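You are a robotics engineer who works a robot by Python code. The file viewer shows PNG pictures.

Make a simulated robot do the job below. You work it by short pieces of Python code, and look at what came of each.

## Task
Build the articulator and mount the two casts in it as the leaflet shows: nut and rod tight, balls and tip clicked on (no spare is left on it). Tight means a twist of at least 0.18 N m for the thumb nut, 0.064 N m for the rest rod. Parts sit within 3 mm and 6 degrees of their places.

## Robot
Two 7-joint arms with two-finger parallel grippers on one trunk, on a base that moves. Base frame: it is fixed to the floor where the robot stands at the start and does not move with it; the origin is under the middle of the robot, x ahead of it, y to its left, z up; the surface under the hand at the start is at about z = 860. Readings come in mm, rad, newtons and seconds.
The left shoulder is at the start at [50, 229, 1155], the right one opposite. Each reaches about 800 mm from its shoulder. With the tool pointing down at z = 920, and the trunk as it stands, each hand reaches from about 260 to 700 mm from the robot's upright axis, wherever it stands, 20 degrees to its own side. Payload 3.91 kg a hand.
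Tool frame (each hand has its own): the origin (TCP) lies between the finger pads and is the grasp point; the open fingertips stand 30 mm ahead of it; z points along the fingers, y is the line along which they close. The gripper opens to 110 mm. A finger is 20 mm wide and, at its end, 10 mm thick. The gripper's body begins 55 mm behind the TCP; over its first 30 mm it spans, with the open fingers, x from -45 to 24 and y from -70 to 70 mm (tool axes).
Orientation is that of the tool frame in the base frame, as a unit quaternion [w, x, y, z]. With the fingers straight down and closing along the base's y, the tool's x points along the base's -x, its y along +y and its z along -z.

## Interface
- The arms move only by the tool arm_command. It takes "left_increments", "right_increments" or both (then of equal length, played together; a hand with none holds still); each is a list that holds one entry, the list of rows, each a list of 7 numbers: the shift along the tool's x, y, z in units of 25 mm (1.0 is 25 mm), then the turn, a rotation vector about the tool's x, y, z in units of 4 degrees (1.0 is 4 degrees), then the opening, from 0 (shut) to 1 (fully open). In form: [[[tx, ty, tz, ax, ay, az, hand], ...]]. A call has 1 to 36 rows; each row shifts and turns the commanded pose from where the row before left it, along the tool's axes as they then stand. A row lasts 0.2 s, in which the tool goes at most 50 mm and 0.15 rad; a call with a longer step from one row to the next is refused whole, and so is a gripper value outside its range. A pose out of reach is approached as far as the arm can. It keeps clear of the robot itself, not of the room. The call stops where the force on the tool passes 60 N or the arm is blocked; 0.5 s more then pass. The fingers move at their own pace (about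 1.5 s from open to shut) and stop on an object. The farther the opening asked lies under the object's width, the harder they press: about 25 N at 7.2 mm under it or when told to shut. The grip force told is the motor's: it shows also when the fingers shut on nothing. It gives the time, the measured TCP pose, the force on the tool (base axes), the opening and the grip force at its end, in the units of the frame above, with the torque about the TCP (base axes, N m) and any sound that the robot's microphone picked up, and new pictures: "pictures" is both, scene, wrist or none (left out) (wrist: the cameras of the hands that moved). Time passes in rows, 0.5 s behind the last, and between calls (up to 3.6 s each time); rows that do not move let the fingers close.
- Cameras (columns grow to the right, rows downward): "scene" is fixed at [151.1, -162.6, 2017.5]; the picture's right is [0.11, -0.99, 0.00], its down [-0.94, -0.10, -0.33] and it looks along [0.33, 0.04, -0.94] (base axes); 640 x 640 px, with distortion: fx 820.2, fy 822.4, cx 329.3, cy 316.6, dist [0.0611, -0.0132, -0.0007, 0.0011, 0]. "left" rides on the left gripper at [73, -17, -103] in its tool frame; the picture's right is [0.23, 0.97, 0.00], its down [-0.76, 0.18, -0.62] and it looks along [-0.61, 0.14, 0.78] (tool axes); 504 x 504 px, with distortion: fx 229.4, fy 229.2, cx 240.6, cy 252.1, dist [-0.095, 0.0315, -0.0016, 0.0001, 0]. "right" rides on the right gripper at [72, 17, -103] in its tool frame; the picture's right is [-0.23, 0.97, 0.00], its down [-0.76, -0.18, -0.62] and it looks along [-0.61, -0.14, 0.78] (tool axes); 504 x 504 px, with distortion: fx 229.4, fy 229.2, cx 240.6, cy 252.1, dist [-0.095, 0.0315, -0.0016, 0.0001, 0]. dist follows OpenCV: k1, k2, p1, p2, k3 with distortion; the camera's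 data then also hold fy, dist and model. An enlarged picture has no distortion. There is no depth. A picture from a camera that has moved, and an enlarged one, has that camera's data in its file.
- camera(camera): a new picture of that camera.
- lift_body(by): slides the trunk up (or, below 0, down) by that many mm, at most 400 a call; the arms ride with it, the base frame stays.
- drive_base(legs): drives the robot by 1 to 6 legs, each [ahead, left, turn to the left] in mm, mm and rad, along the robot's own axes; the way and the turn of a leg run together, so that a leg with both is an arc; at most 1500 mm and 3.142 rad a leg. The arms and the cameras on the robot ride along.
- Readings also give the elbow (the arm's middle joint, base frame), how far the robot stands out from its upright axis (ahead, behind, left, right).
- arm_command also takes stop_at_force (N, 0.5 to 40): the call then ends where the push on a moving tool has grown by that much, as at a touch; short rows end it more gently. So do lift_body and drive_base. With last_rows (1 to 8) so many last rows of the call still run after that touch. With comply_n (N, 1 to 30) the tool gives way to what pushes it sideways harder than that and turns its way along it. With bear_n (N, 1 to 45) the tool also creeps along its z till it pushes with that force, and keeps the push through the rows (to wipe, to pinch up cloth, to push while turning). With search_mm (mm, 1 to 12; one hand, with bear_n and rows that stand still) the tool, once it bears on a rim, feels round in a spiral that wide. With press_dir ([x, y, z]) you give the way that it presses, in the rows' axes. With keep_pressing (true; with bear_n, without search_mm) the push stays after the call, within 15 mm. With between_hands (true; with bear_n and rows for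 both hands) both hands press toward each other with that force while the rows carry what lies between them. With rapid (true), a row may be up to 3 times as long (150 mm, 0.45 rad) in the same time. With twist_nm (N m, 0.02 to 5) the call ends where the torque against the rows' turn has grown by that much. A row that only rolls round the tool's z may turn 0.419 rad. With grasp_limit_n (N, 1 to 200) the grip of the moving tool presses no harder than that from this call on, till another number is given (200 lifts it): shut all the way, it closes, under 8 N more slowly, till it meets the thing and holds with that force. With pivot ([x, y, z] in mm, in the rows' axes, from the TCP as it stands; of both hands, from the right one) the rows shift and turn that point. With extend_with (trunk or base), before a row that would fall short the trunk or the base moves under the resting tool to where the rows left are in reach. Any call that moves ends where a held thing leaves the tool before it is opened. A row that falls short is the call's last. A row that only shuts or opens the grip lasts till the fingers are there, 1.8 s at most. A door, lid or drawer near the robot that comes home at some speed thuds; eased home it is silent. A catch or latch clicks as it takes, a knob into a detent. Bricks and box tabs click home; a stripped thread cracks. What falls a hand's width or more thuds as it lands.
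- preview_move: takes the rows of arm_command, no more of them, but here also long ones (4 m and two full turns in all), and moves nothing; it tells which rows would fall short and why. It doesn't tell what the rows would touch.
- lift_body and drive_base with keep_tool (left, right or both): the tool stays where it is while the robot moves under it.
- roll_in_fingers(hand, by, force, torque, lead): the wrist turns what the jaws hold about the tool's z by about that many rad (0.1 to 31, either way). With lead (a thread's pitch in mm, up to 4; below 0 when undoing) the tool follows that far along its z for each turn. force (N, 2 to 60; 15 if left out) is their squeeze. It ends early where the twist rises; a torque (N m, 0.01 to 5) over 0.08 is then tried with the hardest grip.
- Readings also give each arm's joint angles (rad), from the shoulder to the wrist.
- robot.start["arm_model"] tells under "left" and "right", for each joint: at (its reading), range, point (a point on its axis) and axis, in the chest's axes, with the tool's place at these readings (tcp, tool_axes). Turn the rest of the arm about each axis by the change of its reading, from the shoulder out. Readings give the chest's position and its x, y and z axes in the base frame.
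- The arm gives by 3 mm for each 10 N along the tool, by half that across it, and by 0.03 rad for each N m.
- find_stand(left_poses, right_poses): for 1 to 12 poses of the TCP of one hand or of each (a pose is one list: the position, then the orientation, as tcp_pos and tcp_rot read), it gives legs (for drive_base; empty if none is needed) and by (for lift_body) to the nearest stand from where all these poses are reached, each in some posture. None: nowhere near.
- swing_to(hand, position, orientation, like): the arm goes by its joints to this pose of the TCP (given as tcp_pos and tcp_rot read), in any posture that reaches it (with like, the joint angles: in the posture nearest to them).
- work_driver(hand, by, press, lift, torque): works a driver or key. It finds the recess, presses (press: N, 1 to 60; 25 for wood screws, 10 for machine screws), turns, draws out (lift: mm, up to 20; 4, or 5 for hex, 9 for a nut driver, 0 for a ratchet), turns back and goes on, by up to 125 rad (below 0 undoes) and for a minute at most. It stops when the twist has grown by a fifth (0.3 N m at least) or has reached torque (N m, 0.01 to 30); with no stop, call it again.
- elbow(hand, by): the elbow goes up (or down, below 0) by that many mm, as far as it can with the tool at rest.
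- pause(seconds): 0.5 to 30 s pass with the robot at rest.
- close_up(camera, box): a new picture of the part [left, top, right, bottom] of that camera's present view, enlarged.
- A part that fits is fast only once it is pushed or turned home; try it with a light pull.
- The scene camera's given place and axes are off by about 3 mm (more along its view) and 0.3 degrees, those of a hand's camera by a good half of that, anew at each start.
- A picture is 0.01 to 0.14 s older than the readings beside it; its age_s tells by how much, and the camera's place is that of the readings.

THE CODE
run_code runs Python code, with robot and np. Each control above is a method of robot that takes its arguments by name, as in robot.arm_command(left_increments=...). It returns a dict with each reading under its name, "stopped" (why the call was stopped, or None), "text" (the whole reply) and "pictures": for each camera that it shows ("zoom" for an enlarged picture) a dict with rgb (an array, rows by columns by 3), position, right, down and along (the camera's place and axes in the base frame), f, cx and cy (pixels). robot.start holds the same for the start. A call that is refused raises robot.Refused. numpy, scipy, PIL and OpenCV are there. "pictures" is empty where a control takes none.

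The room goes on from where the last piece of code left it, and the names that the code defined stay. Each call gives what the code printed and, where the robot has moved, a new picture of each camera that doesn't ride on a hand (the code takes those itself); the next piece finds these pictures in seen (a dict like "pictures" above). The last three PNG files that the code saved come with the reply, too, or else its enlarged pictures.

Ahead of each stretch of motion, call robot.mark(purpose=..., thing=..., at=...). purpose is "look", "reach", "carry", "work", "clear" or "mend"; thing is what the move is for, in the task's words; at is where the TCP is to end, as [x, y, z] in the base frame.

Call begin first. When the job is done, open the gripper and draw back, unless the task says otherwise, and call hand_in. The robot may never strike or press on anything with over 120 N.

Request:
begin()

```text
The code runs in /workdir/runs/start0.
time: 0.0
left_tcp_pos: [504.8, 79.5, 1142.0]
left_tcp_rot: [0.0, -0.001, 1.0, 0.0]
left_ft_force: [0.2, 0.1, 0.0]
left_torque: [-0.02, 0.01, 0.02]
left_opening: 109.9
left_grasp_force: 0.1
left_joint angles: [1.962, 0.34, -1.6, 1.295, -1.241, 1.765, -2.159]
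left_elbow: [327.1, 314.5, 1266.6]
right_tcp_pos: [373.4, -321.4, 1142.0]
right_tcp_rot: [0.0, 0.001, 1.0, 0.0]
right_ft_force: [0.6, -0.5, -0.2]
right_torque: [0.01, 0.02, -0.02]
right_opening: 110.1
right_grasp_force: 0.2
right_joint angles: [1.854, 1.18, -1.311, 1.934, -1.262, 2.011, -2.302]
right_elbow: [179.8, -507.6, 1198.0]
trunk travel left (down, up): [-375.0, 128.0]
robot x, y, heading: [-1.3, -0.4, 0.001]
stands out: [553.0, 295.0, 376.0, 574.0]
chest position: [0.7, -0.3, 1155.8]
chest axes: [[1.0, 0.0, 0.0], [0.0, 1.0, 0.0], [0.0, 0.0, 1.0]]
at 0 s; pictures: scene
```

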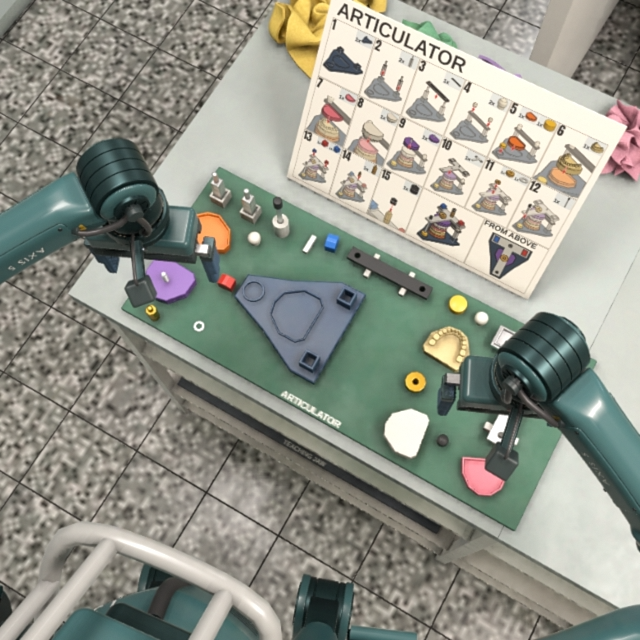

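```python
print(robot.start.keys())
print(robot.start['text'])
from PIL import Image
def save(p,name):
    Image.fromarray(p['rgb']).save(name)
r=robot.close_up(camera='scene',box=[280,0,630,310])
print(r['text'])
p=r['pictures']['zoom']; print(p['rgb'].shape,{k:v for k,v in p.items() if k!='rgb'})
save(p,'a.png')
print(robot.start['arm_model'])
```

```text
dict_keys(['stopped', 'text', 'time', 'left_tcp_pos', 'left_tcp_rot', 'left_ft_force', 'left_torque', 'left_opening', 'left_grasp_force', 'left_joint angles', 'left_elbow', 'right_tcp_pos', 'right_tcp_rot', 'right_ft_force', 'right_torque', 'right_opening', 'right_grasp_force', 'right_joint angles', 'right_elbow', 'trunk travel left (down, up)', 'robot x, y, heading', 'stands out', 'chest position', 'chest axes', 'pictures', 'arm_model'])
time: 0.0
left_tcp_pos: [504.8, 79.5, 1142.0]
left_tcp_rot: [0.0, -0.001, 1.0, 0.0]
left_ft_force: [0.2, 0.1, 0.0]
left_torque: [-0.02, 0.01, 0.02]
left_opening: 109.9
left_grasp_force: 0.1
left_joint angles: [1.962, 0.34, -1.6, 1.295, -1.241, 1.765, -2.159]
left_elbow: [327.1, 314.5, 1266.6]
right_tcp_pos: [373.4, -321.4, 1142.0]
right_tcp_rot: [0.0, 0.001, 1.0, 0.0]
right_ft_force: [0.6, -0.5, -0.2]
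right_torque: [0.01, 0.02, -0.02]
right_opening: 110.1
right_grasp_force: 0.2
right_joint angles: [1.854, 1.18, -1.311, 1.934, -1.262, 2.011, -2.302]
right_elbow: [179.8, -507.6, 1198.0]
trunk travel left (down, up): [-375.0, 128.0]
robot x, y, heading: [-1.3, -0.4, 0.001]
stands out: [553.0, 295.0, 376.0, 574.0]
chest position: [0.7, -0.3, 1155.8]
chest axes: [[1.0, 0.0, 0.0], [0.0, 1.0, 0.0], [0.0, 0.0, 1.0]]
1.84 times; it has an f, cx and cy of its own
(640, 640, 3) {'position': array([ 151.1, -162.6, 2017.5]), 'right': array([ 0.1055, -0.9944,  0.    ]), 'down': array([-0.9382, -0.0995, -0.3315]), 'along': array([ 0.3297,  0.035 , -0.9434]), 'f': 1511.6, 'cx': 90.7, 'cy': 602.4, 'age_s': 0.099}
{'left': {'at': [1.96158, 0.34016, -1.60099, 1.29434, -1.24041, 1.76488, -2.15897], 'range': [[-1.15192, 2.96706], [-0.40143, 2.56563], [-2.56563, 2.56563], [0.03491, 2.51327], [-2.86234, 2.86234], [-2.00713, 2.00713], [-3.00197, 3.00197]], 'point': [[50.0, 164.6, 0.0], [50.0, 229.0, 0.0], [131.1, 260.0, 33.4], [326.6, 313.6, 113.3], [394.0, 246.9, 138.2], [505.3, 80.5, 177.7], [505.3, 80.5, 122.7]], 'axis': [[0.0, -1.0, 0.0], [-0.3809, 0.0, 0.9246], [-0.8716, -0.3336, -0.3591], [0.3715, 0.0284, -0.928], [-0.5456, 0.8154, -0.1934], [0.8311, 0.5562, 0.0002], [-0.0005, 0.0004, 1.0]], 'slides': [False, False, False, False, False, False, False], 'tcp': [505.4, 80.4, -12.3], 'tool_axes': [[-1.0, -0.0017, -0.0005], [-0.0017, 1.0, -0.0004], [0.0005, -0.0004, -1.0]]}, 'right': {'at': [1.85284, 1.17949, -1.31092, 1.934, -1.26152, 2.00992, -2.30261], 'range': [[-1.15192, 2.96706], [-0.40143, 2.56563], [-2.56563, 2.56563], [0.03491, 2.51327], [-2.86234, 2.86234], [-2.00713, 2.00713], [-3.00197, 3.00197]], 'point': [[50.0, -164.6, 0.0], [50.0, -229.0, 0.0], [84.1, -315.0, 9.9], [179.3, -508.2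, 42.8], [249.8, -458.2, 89.2], [373.3, -320.9, 175.9], [373.3, -320.9, 120.9]], 'axis': [[0.0, -1.0, 0.0], [0.2783, 0.0, -0.9605], [0.3664, -0.9244, 0.1062], [-0.4971, -0.098, 0.8621], [0.605, 0.673, 0.4254], [-0.7438, 0.6685, 0.0002], [0.0, 0.0003, -1.0]], 'slides': [False, False, False, False, False, False, False], 'tcp': [373.3, -320.9, -14.1], 'tool_axes': [[-1.0, 0.0004, 0.0], [0.0004, 1.0, 0.0003], [0.0, 0.0003, -1.0]]}}
at 0 s; pictures: a.png
```

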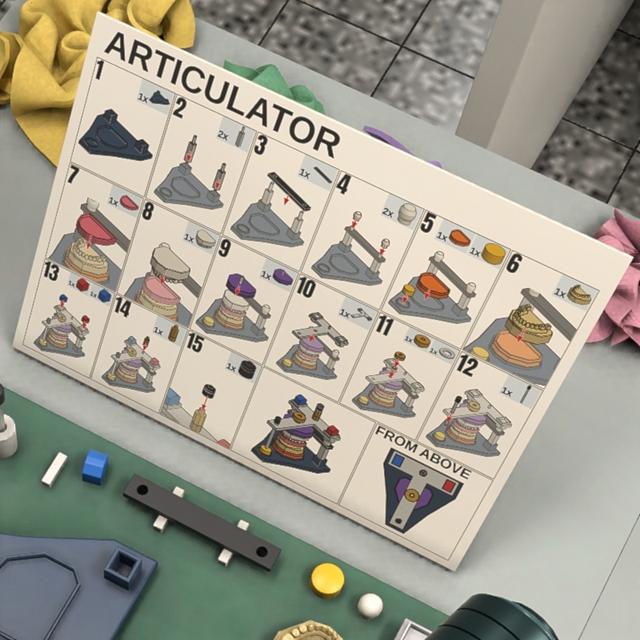

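```python
import cv2
def zoom(cam,box):
    r=robot.close_up(camera=cam,box=[float(b) for b in box]); return r['pictures']['zoom']
def proj(p,X):
    X=np.atleast_2d(np.array(X,float)); d=X-p['position']
    z=d@p['along']; x=d@p['right']/z; y=d@p['down']/z
    if 'dist' in p and p['dist'] is not None:
        k1,k2,p1,p2,k3=p['dist']; r2=x*x+y*y; rad=1+k1*r2+k2*r2**2+k3*r2**3
        x,y=x*rad+2*p1*x*y+p2*(r2+2*x*x), y*rad+p1*(r2+2*y*y)+2*p2*x*y
    return np.stack([p['f']*x+p['cx'],p.get('fy',p['f'])*y+p['cy']],-1)
def ray(p,uv):
    uv=np.atleast_2d(np.array(uv,float))
    if 'dist' in p and p['dist'] is not None:
        K=np.array([[p['f'],0,p['cx']],[0,p.get('fy',p['f']),p['cy']],[0,0,1]])
        n=cv2.undistortPointsIter(uv.reshape(-1,1,2),K,np.array(p['dist'],float),None,None,(3,100,1e-9)).reshape(-1,2)
    else:
        n=np.stack([(uv[:,0]-p['cx'])/p['f'],(uv[:,1]-p['cy'])/p.get('fy',p['f'])],-1)
    d=n[:,:1]*p['right']+n[:,1:]*p['down']+p['along']
    return d/np.linalg.norm(d,axis=1,keepdims=True)
def onz(p,uv,z):
    d=ray(p,uv); t=(z-p['position'][2])/d[:,2]
    return (p['position']+d*t[:,None]).squeeze()
S0=robot.start['pictures']['scene']; print({k:v for k,v in S0.items() if k!='rgb'})
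# leaflet corners in the zoom
ZL=p
c=np.array([[97,13],[632,256],[455,570],[13,350]],float)
dirs=ray(ZL,c)
cs=proj(S0,ZL['position']+dirs*1000); print(cs)
Hl=cv2.getPerspectiveTransform(np.float32([[0,0],[1,0],[1,1],[0,1]]),np.float32(c))
def leaf(u0,v0,u1,v1,W=1000):
    q=cv2.perspectiveTransform(np.float32([[[u0,v0],[u1,v0],[u1,v1],[u0,v1]]]),Hl)[0]
    X=ZL['position']+ray(ZL,q)*1000
    s=proj(S0,X); lo=s.min(0)-2; hi=s.max(0)+2; m=(lo+hi)/2; h=max((hi-lo).max()/2,50)
    z=zoom('scene',[m[0]-h,max(m[1]-h,0),m[0]+h,max(m[1]-h,0)+2*h])
    zz=proj(z,X)
    Hh=int(W*(v1-v0)/(u1-u0)*0.72)
    M=cv2.getPerspectiveTransform(np.float32(zz),np.float32([[0,0],[W,0],[W,Hh],[0,Hh]]))
    return cv2.warpPerspective(z['rgb'],M,(W,Hh),flags=cv2.INTER_CUBIC)
def cell(i,j,W=560):
    u0=0.012+j*0.1627; v0=0.115+i*0.288
    return leaf(u0-0.005,v0-0.01,u0+0.1627+0.005,v0+0.288+0.01,W)
for i in range(1):
    ims=[cell(0,j) for j in range(6)]
    Image.fromarray(np.hstack(ims[:3])).save('a.png');Image.fromarray(np.hstack(ims[3:])).save('b.png')
```

```text
{'position': array([ 151.1, -162.6, 2017.5]), 'right': array([ 0.1055, -0.9944,  0.    ]), 'down': array([-0.9382, -0.0995, -0.3315]), 'along': array([ 0.3297,  0.035 , -0.9434]), 'f': 820.2, 'cx': 329.3, 'cy': 316.6, 'fy': 822.4, 'dist': array([ 0.0611, -0.0132, -0.0007,  0.0011,  0.    ]), 'model': 'radial', 'age_s': 0.099}
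[[332.8832378   -7.29238224]
 [626.61455531 125.74119268]
 [527.82272692 298.79997144]
 [287.07134982 178.92516765]]
at 0 s; pictures: a.png, b.png
```

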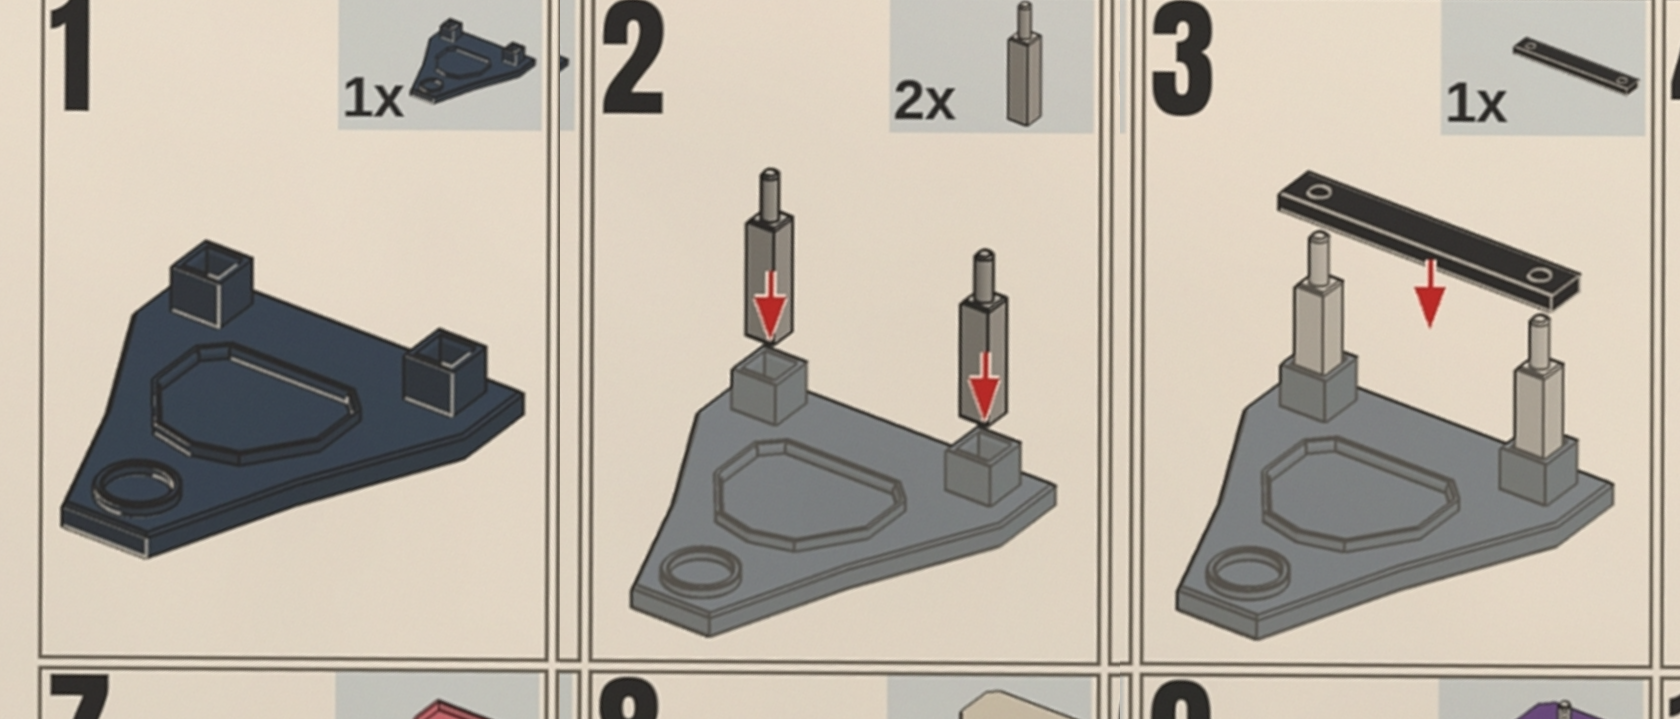

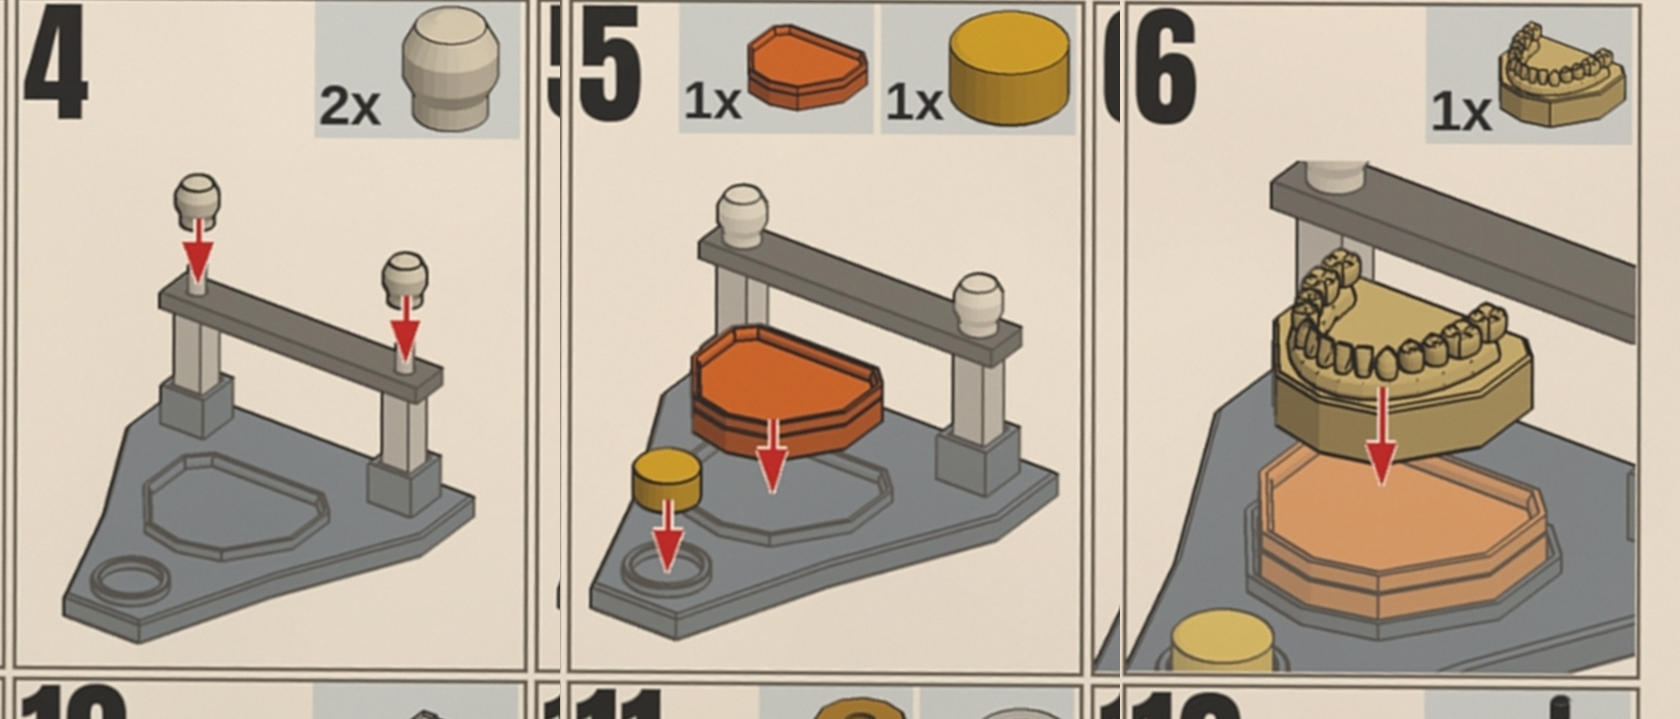

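```python
def cell(i,j,W=600):
    u0=0.022+j*0.1595; v0=0.105+i*0.287
    return leaf(u0-0.005,v0-0.005,u0+0.1595+0.005,v0+0.287+0.005,W)
ims=[cell(1,j,700) for j in range(6)]
for k,n in enumerate('abc'):
    Image.fromarray(np.hstack(ims[2*k:2*k+2])).save(n+'.png')
```

```text
at 0 s; pictures: a.png, b.png, c.png
```

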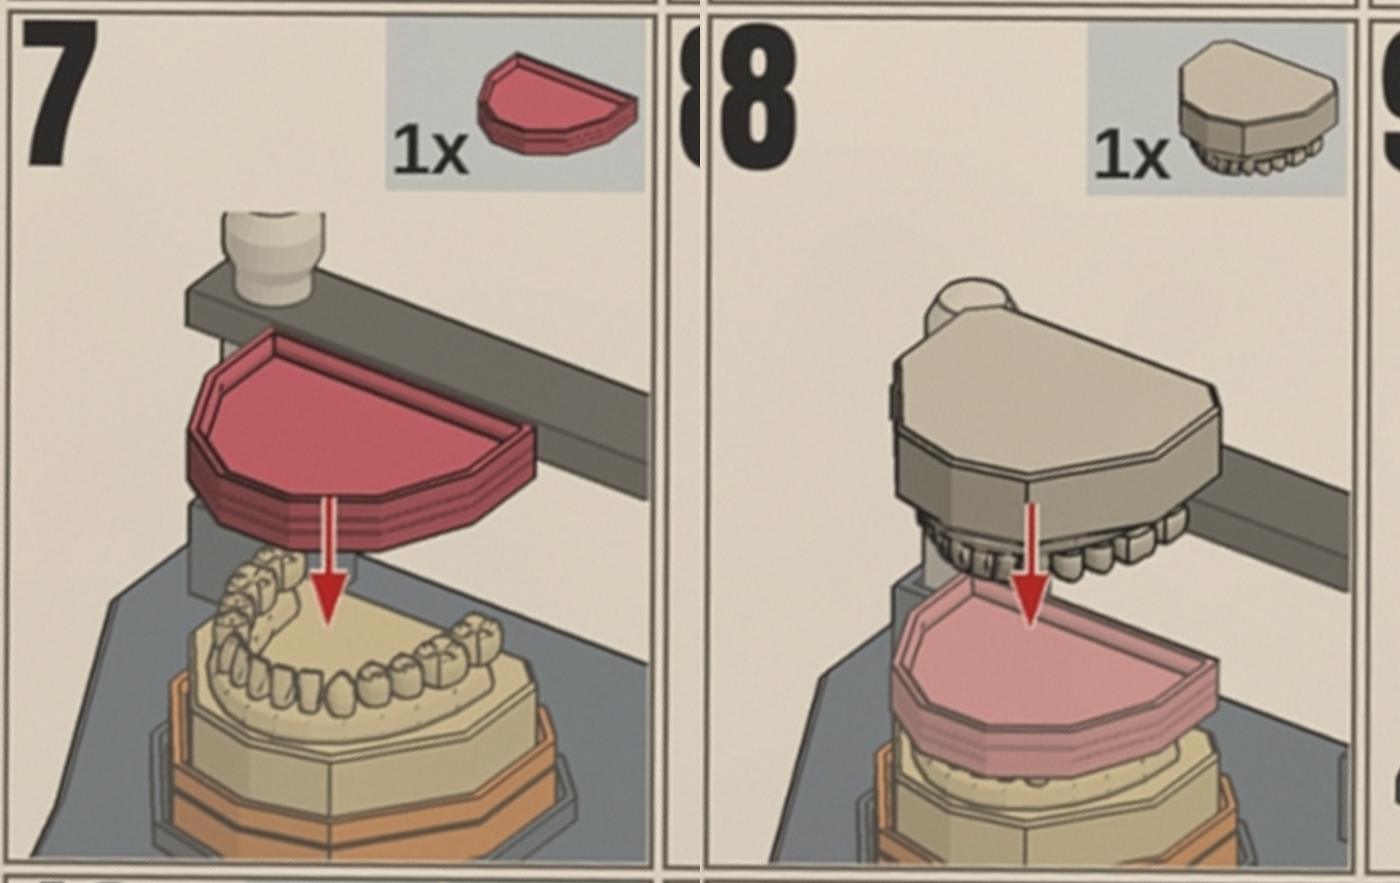

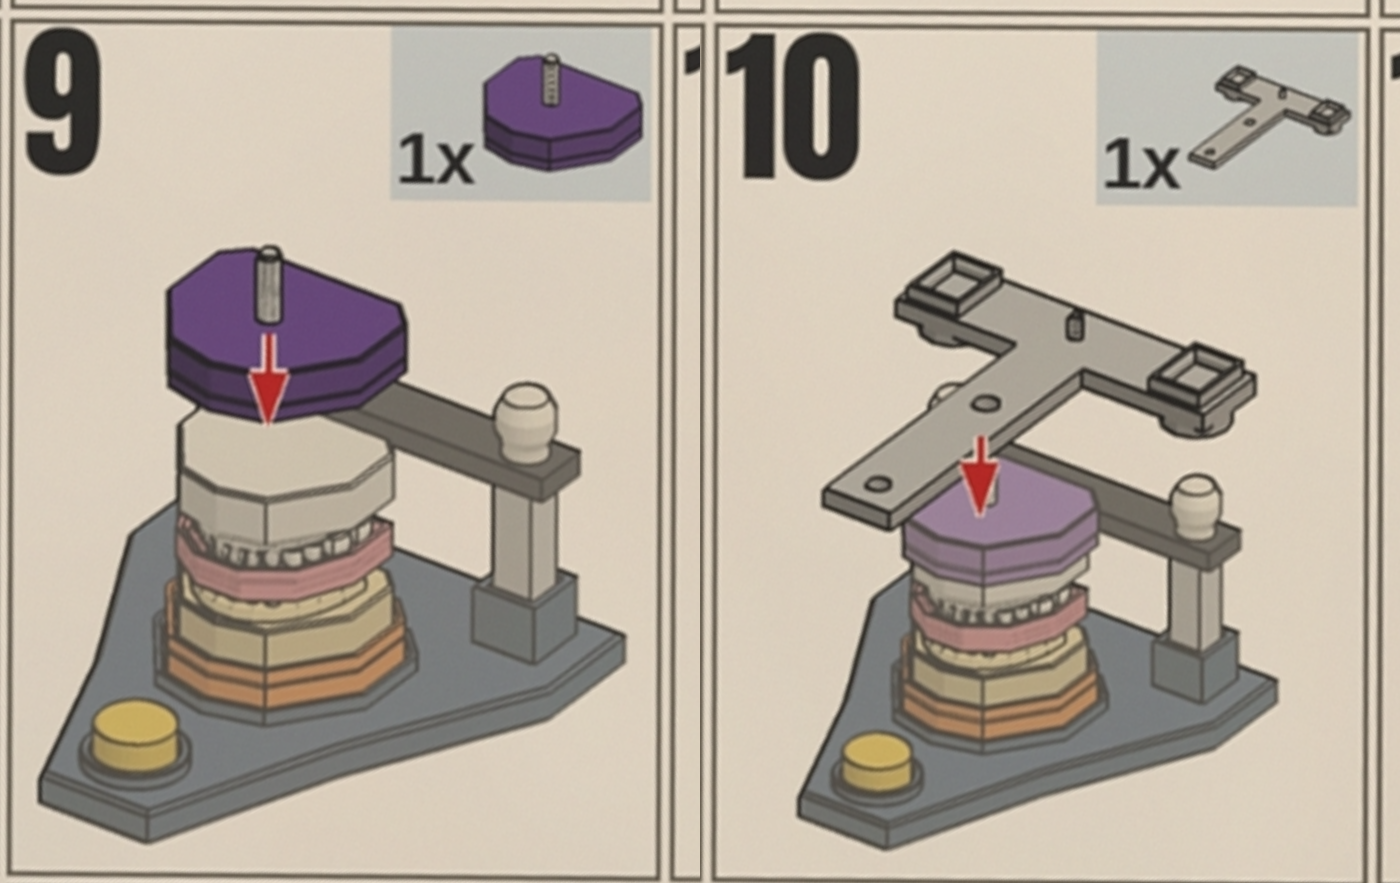

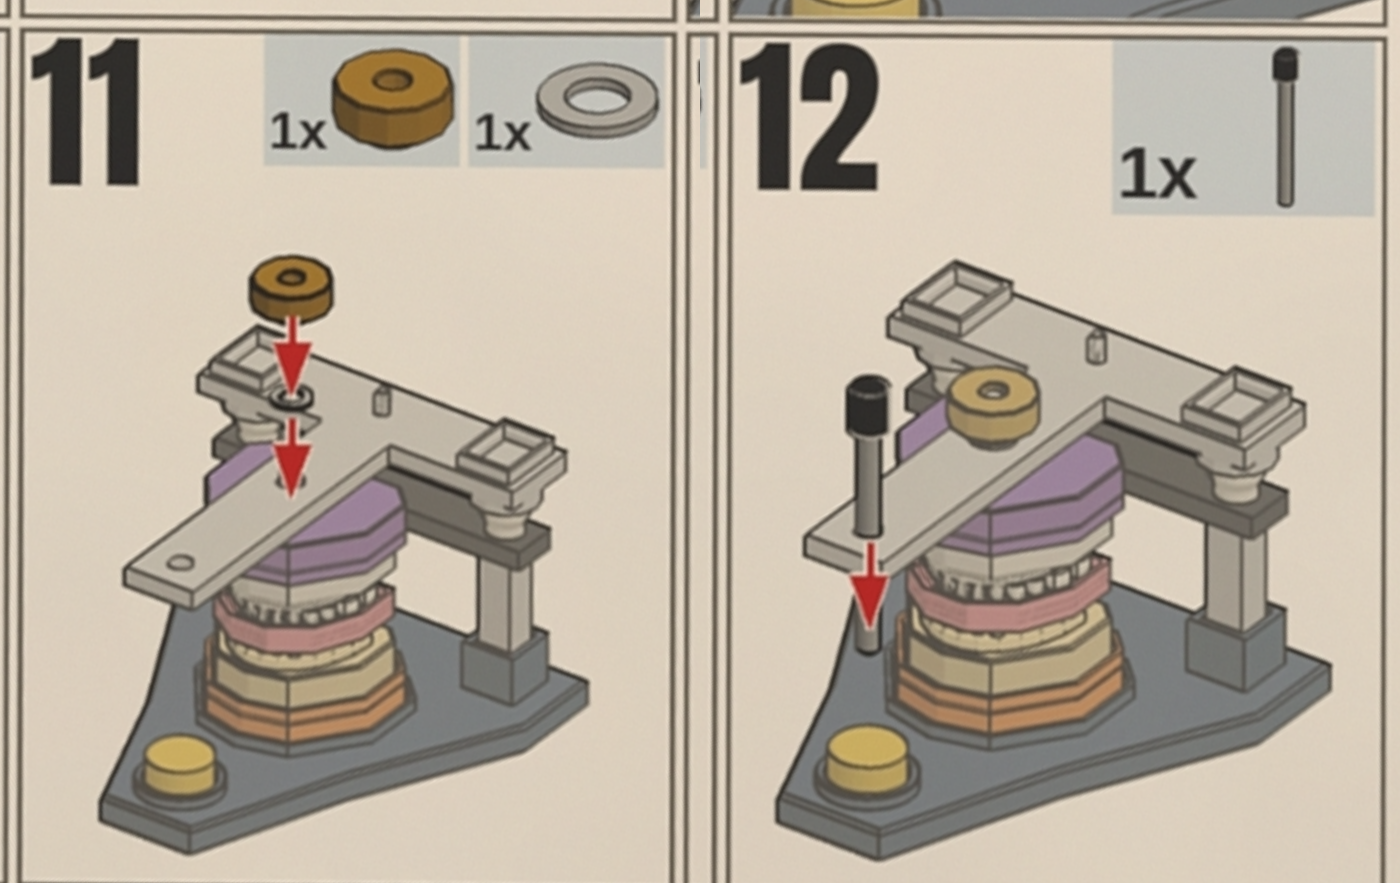

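```python
a=leaf(0.015,0.665,0.355,0.98,1400)
b=np.hstack([leaf(0.335,0.665,0.53,0.98,750),leaf(0.50,0.665,0.75,0.98,961)[:872]]) if False else None
ims=[leaf(0.015,0.665,0.19,0.985,750),leaf(0.175,0.665,0.35,0.985,750)]
Image.fromarray(np.hstack(ims)).save('a.png')
ims=[leaf(0.335,0.665,0.535,0.985,750),leaf(0.535,0.665,0.735,0.985,750)]
Image.fromarray(np.hstack(ims)).save('b.png')
Image.fromarray(leaf(0.74,0.665,0.99,0.985,1000)).save('c.png')
```

```text
Traceback (most recent call last):
  File "code4", line 6, in <module>
    Image.fromarray(np.hstack(ims)).save('b.png')
                    ~~~~~~~~~^^^^^
ValueError: all the input array dimensions except for the concatenation axis must match exactly, but along dimension 0, the array at index 0 has size 863 and the array at index 1 has size 864
at 0 s; pictures: a.png
```

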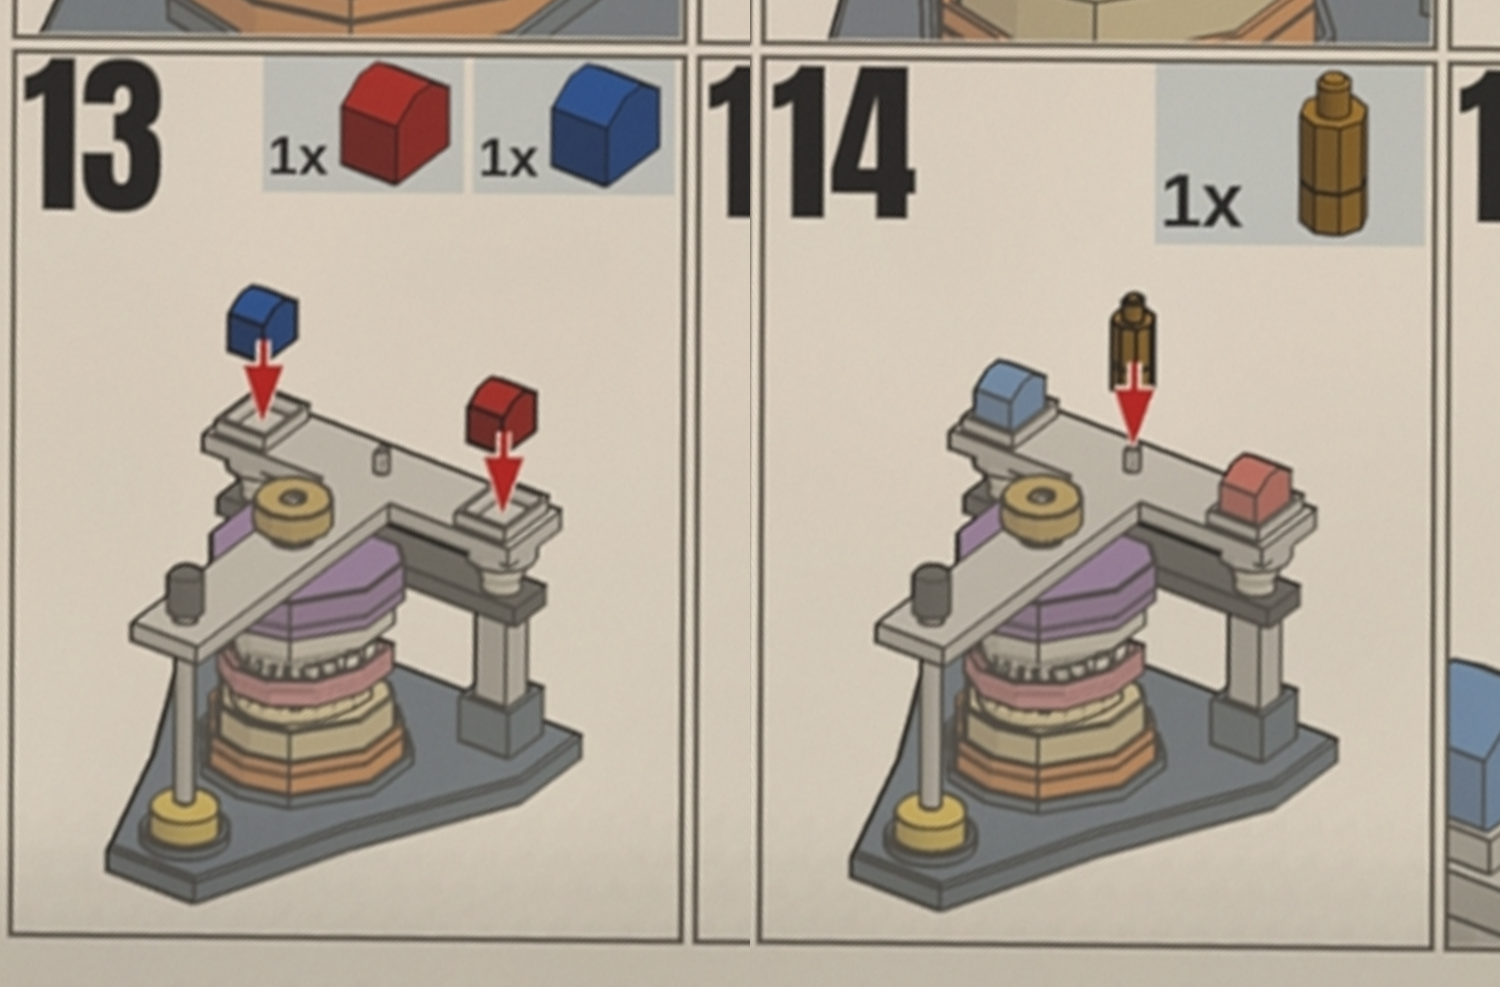

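```python
Image.fromarray(leaf(0.335,0.665,0.535,0.985,750)).save('a.png')
Image.fromarray(leaf(0.52,0.665,0.77,0.985,1000)).save('b.png')
Image.fromarray(leaf(0.74,0.665,0.99,0.985,1000)).save('c.png')
```

```text
at 0 s; pictures: a.png, b.png, c.png
```

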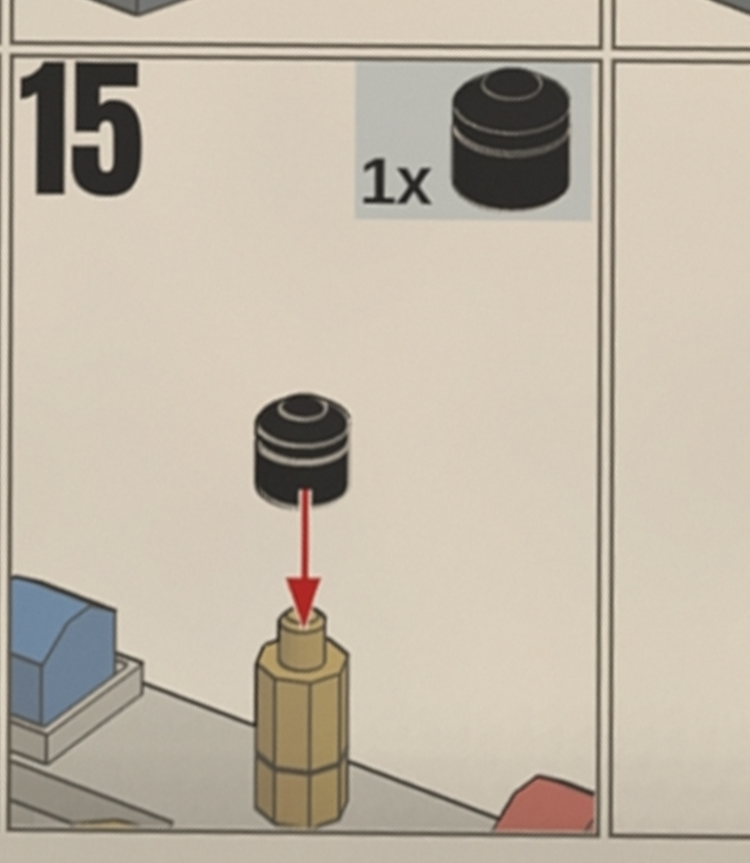

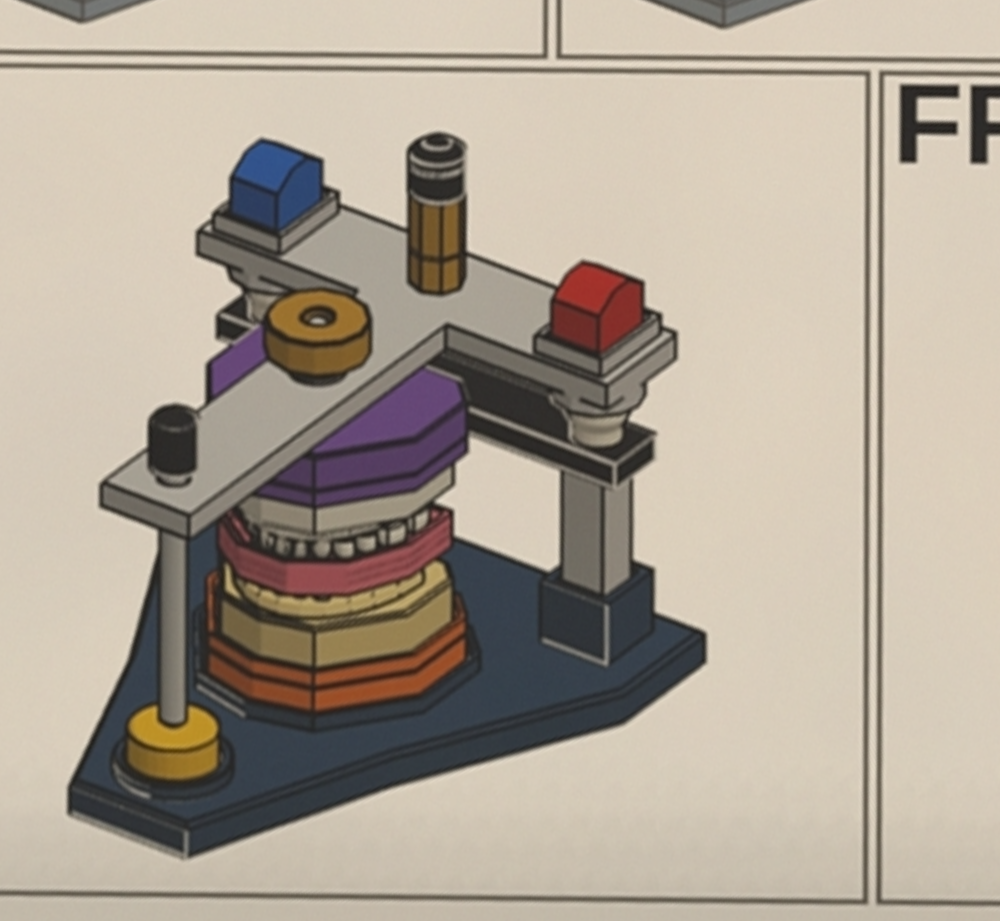

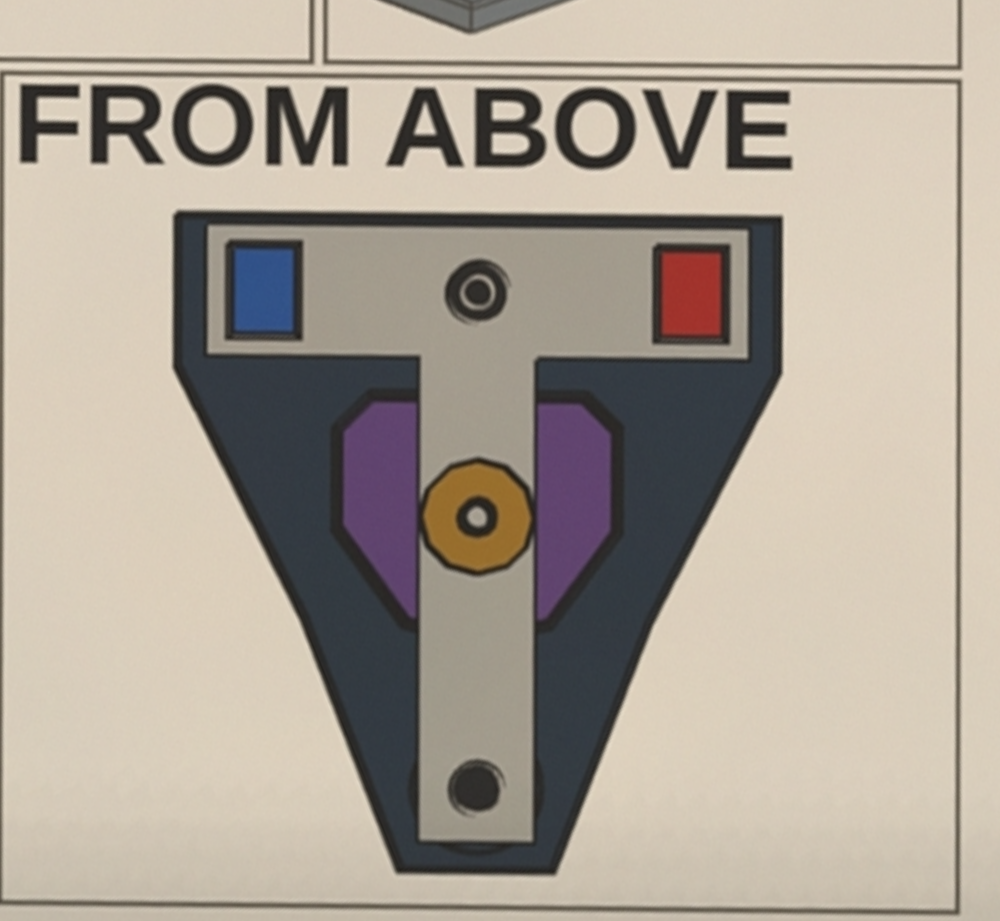

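```python
def show(p,name,scale=1.6):
    im=Image.fromarray(p['rgb']); im=im.resize((int(im.width*scale),int(im.height*scale)),Image.BICUBIC); im.save(name)
ZA=zoom('scene',[110,160,310,360]); ZB=zoom('scene',[250,210,450,410]); ZC=zoom('scene',[370,280,590,500])
show(ZA,'a.png',2);show(ZB,'b.png',2);show(ZC,'c.png',2)
```

```text
at 0 s; pictures: a.png, b.png, c.png
```

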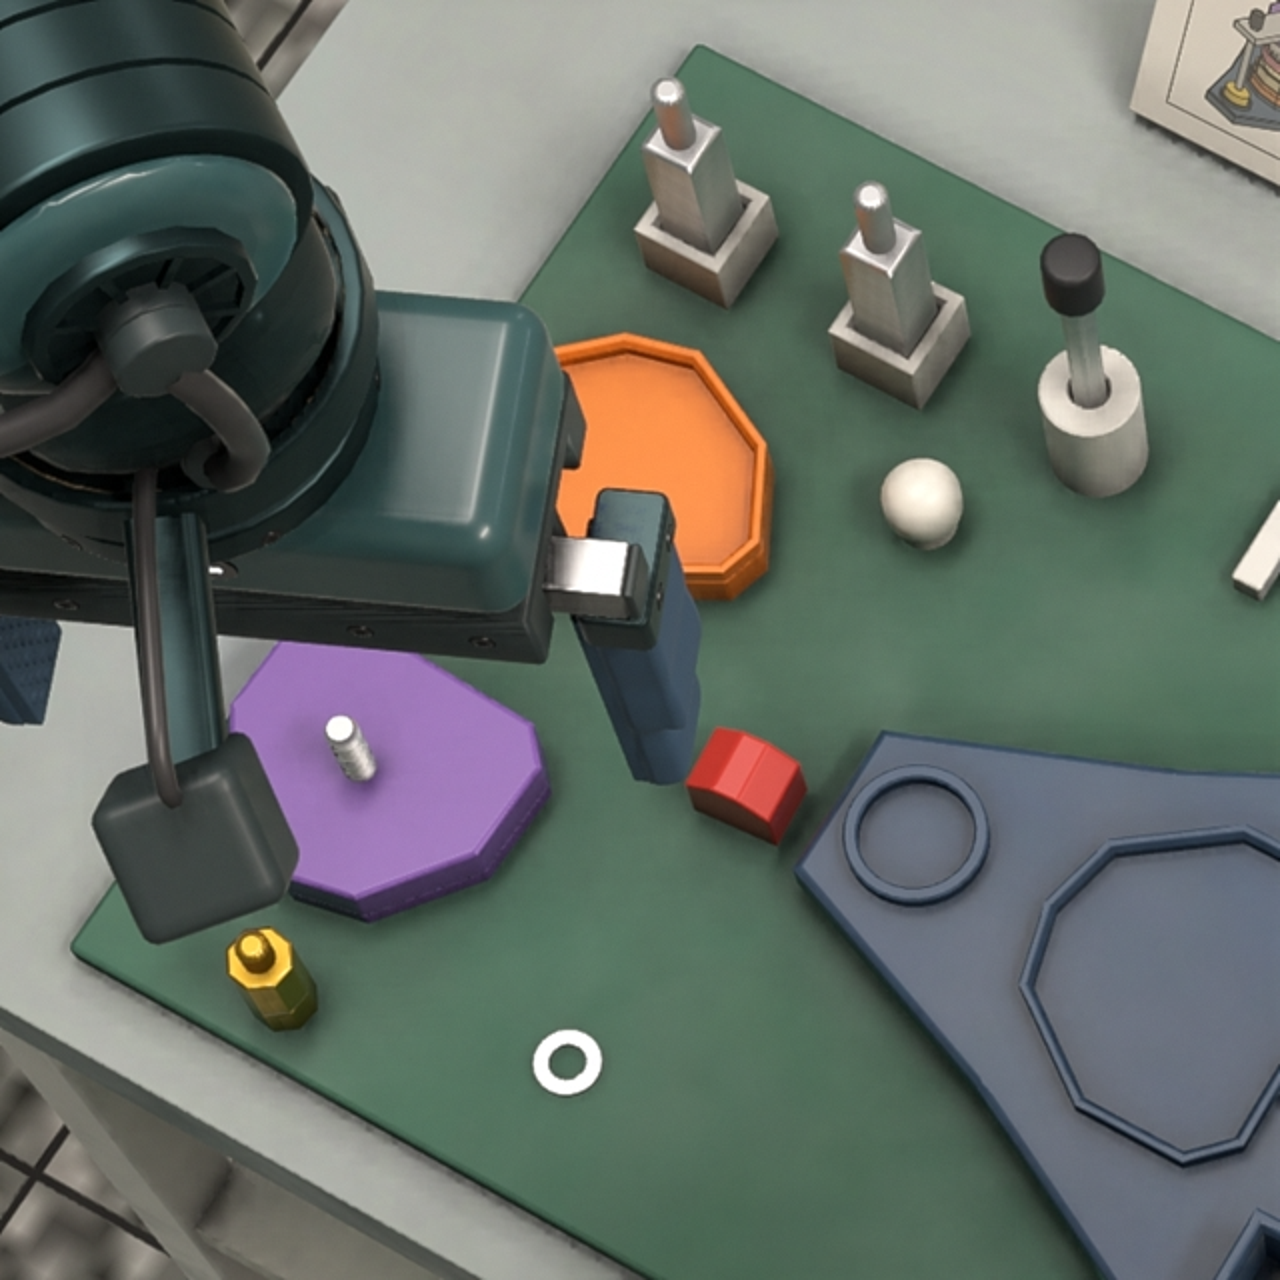

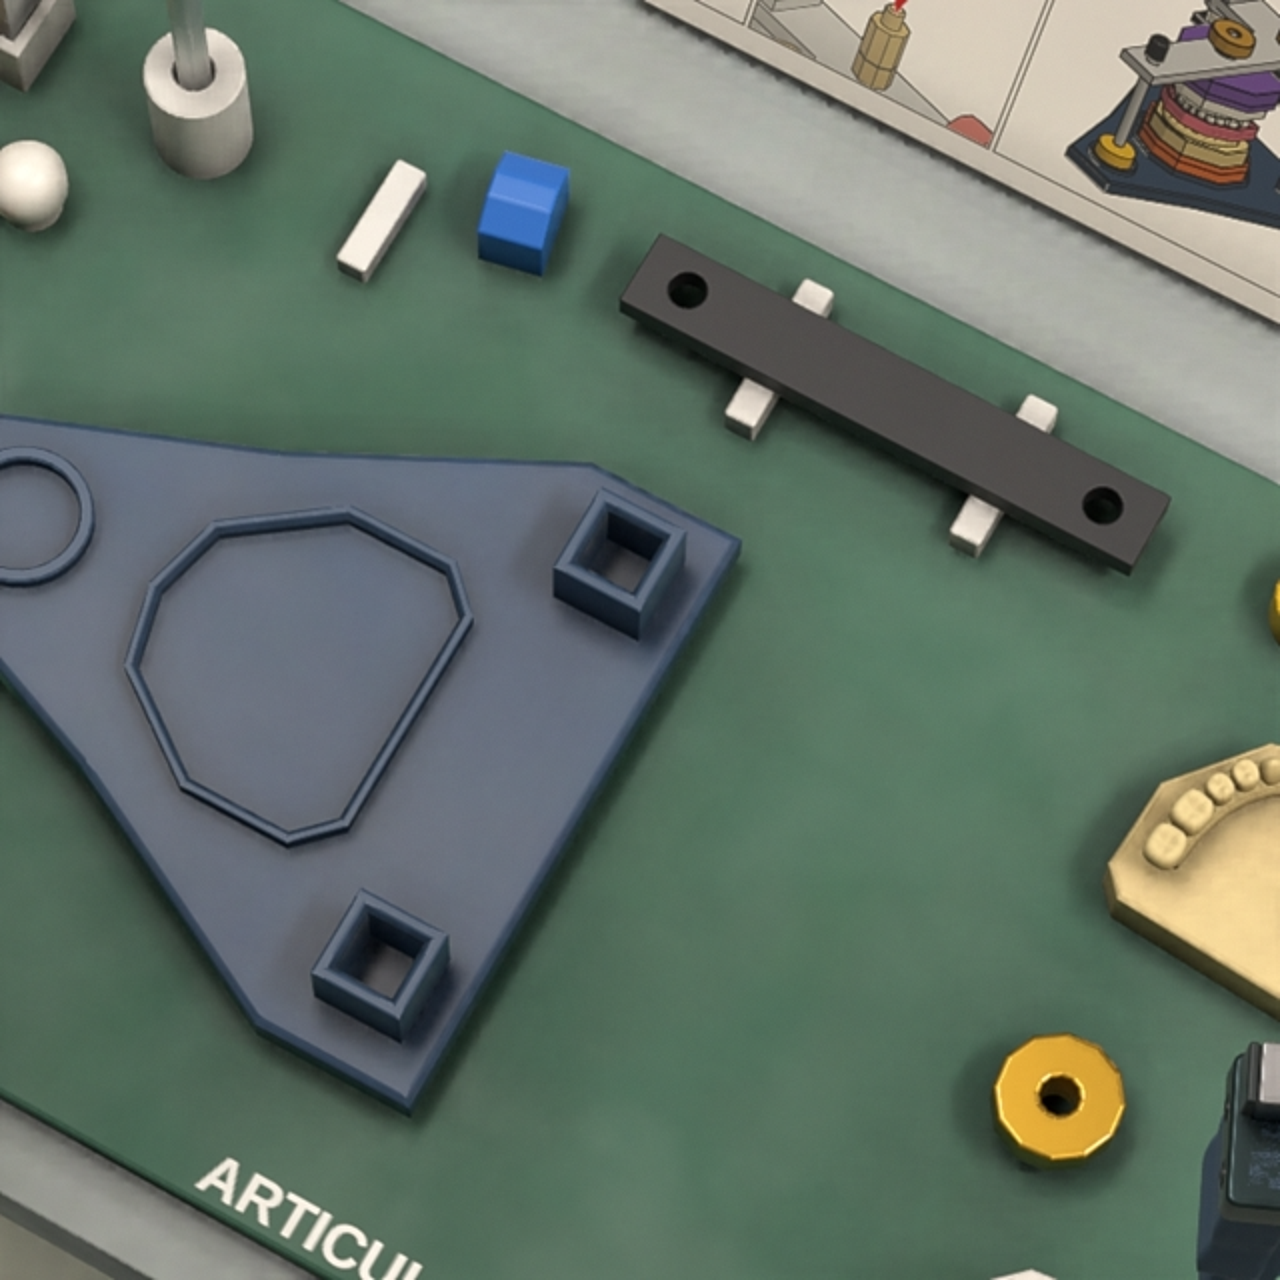

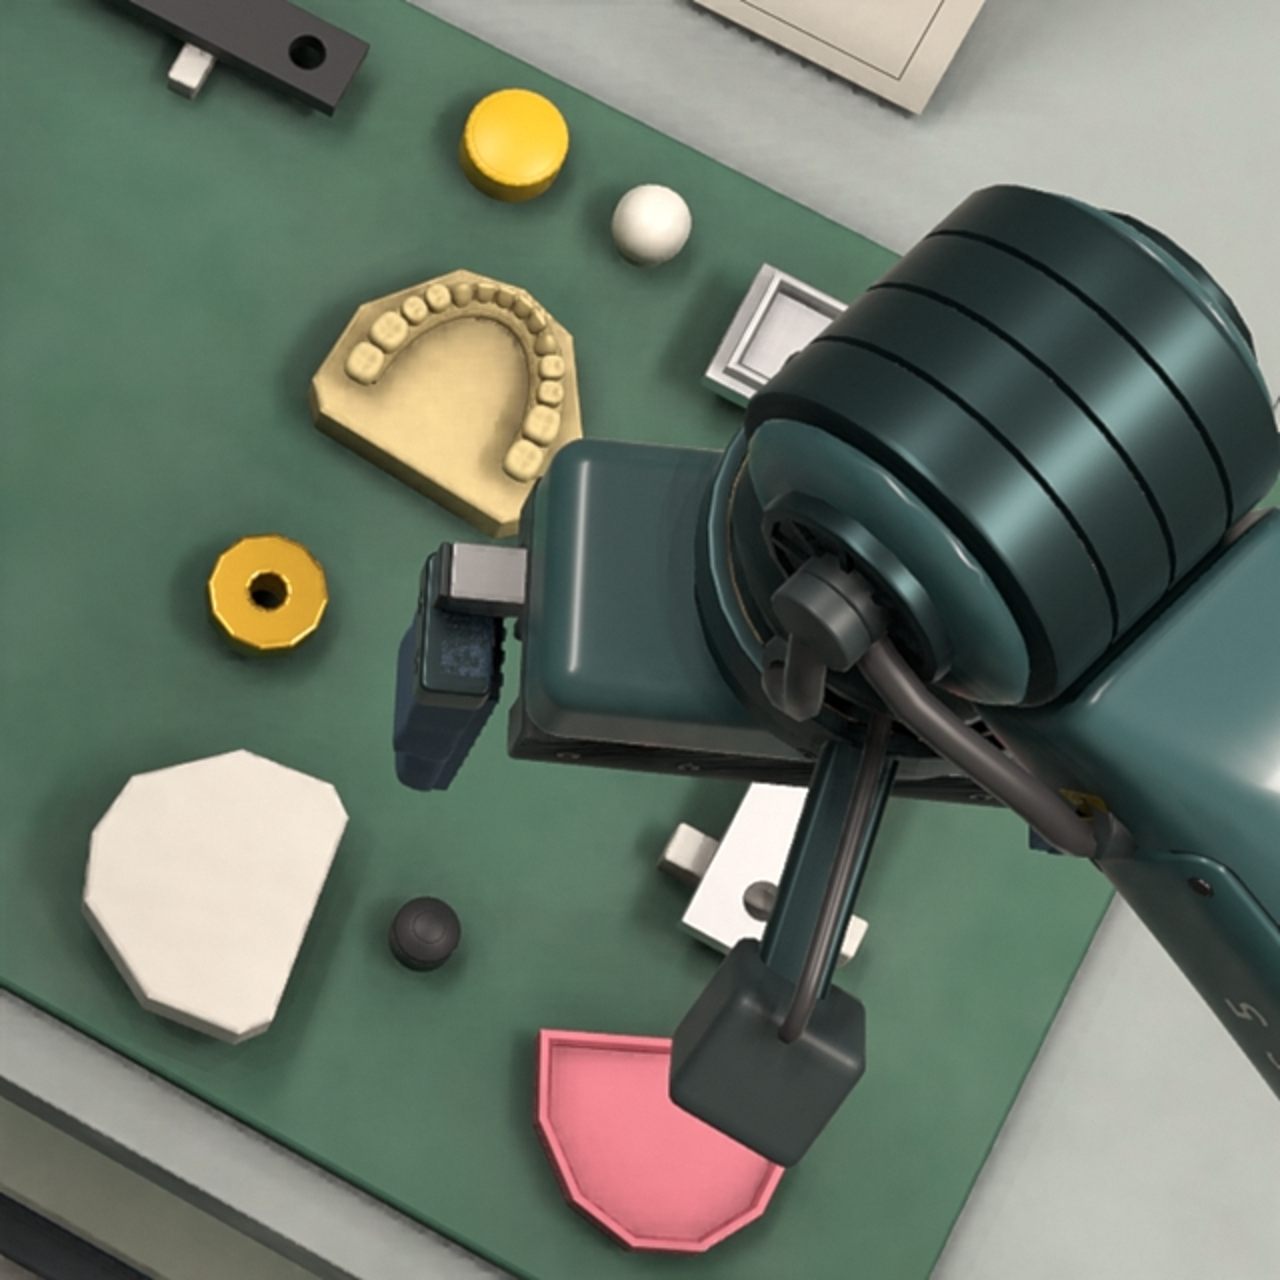

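```python
L0=robot.camera(camera='left')['pictures']['left']; R0=robot.camera(camera='right')['pictures']['right']
show(L0,'a.png',2);show(R0,'b.png',2)
print({k:v for k,v in L0.items() if k!='rgb'});print({k:v for k,v in R0.items() if k!='rgb'})
```

```text
{'position': array([ 434.7,   63.2, 1246.7]), 'right': array([-0.2285,  0.9736, -0.001 ]), 'down': array([0.7609, 0.1792, 0.6236]), 'along': array([ 0.6073,  0.1417, -0.7818]), 'f': 229.4, 'cx': 240.6, 'cy': 252.1, 'fy': 229.2, 'dist': array([-0.095 ,  0.0315, -0.0016,  0.0001,  0.    ]), 'model': 'radial', 'age_s': 0.053}
{'position': array([ 301.2, -304.6, 1245.1]), 'right': array([ 2.267e-01,  9.740e-01, -6.000e-04]), 'down': array([ 0.7633, -0.1773,  0.6212]), 'along': array([ 0.6049, -0.1414, -0.7836]), 'f': 229.4, 'cx': 240.6, 'cy': 252.1, 'fy': 229.2, 'dist': array([-0.095 ,  0.0315, -0.0016,  0.0001,  0.    ]), 'model': 'radial', 'age_s': 0.029}
at 0 s; pictures: a.png, b.png
```

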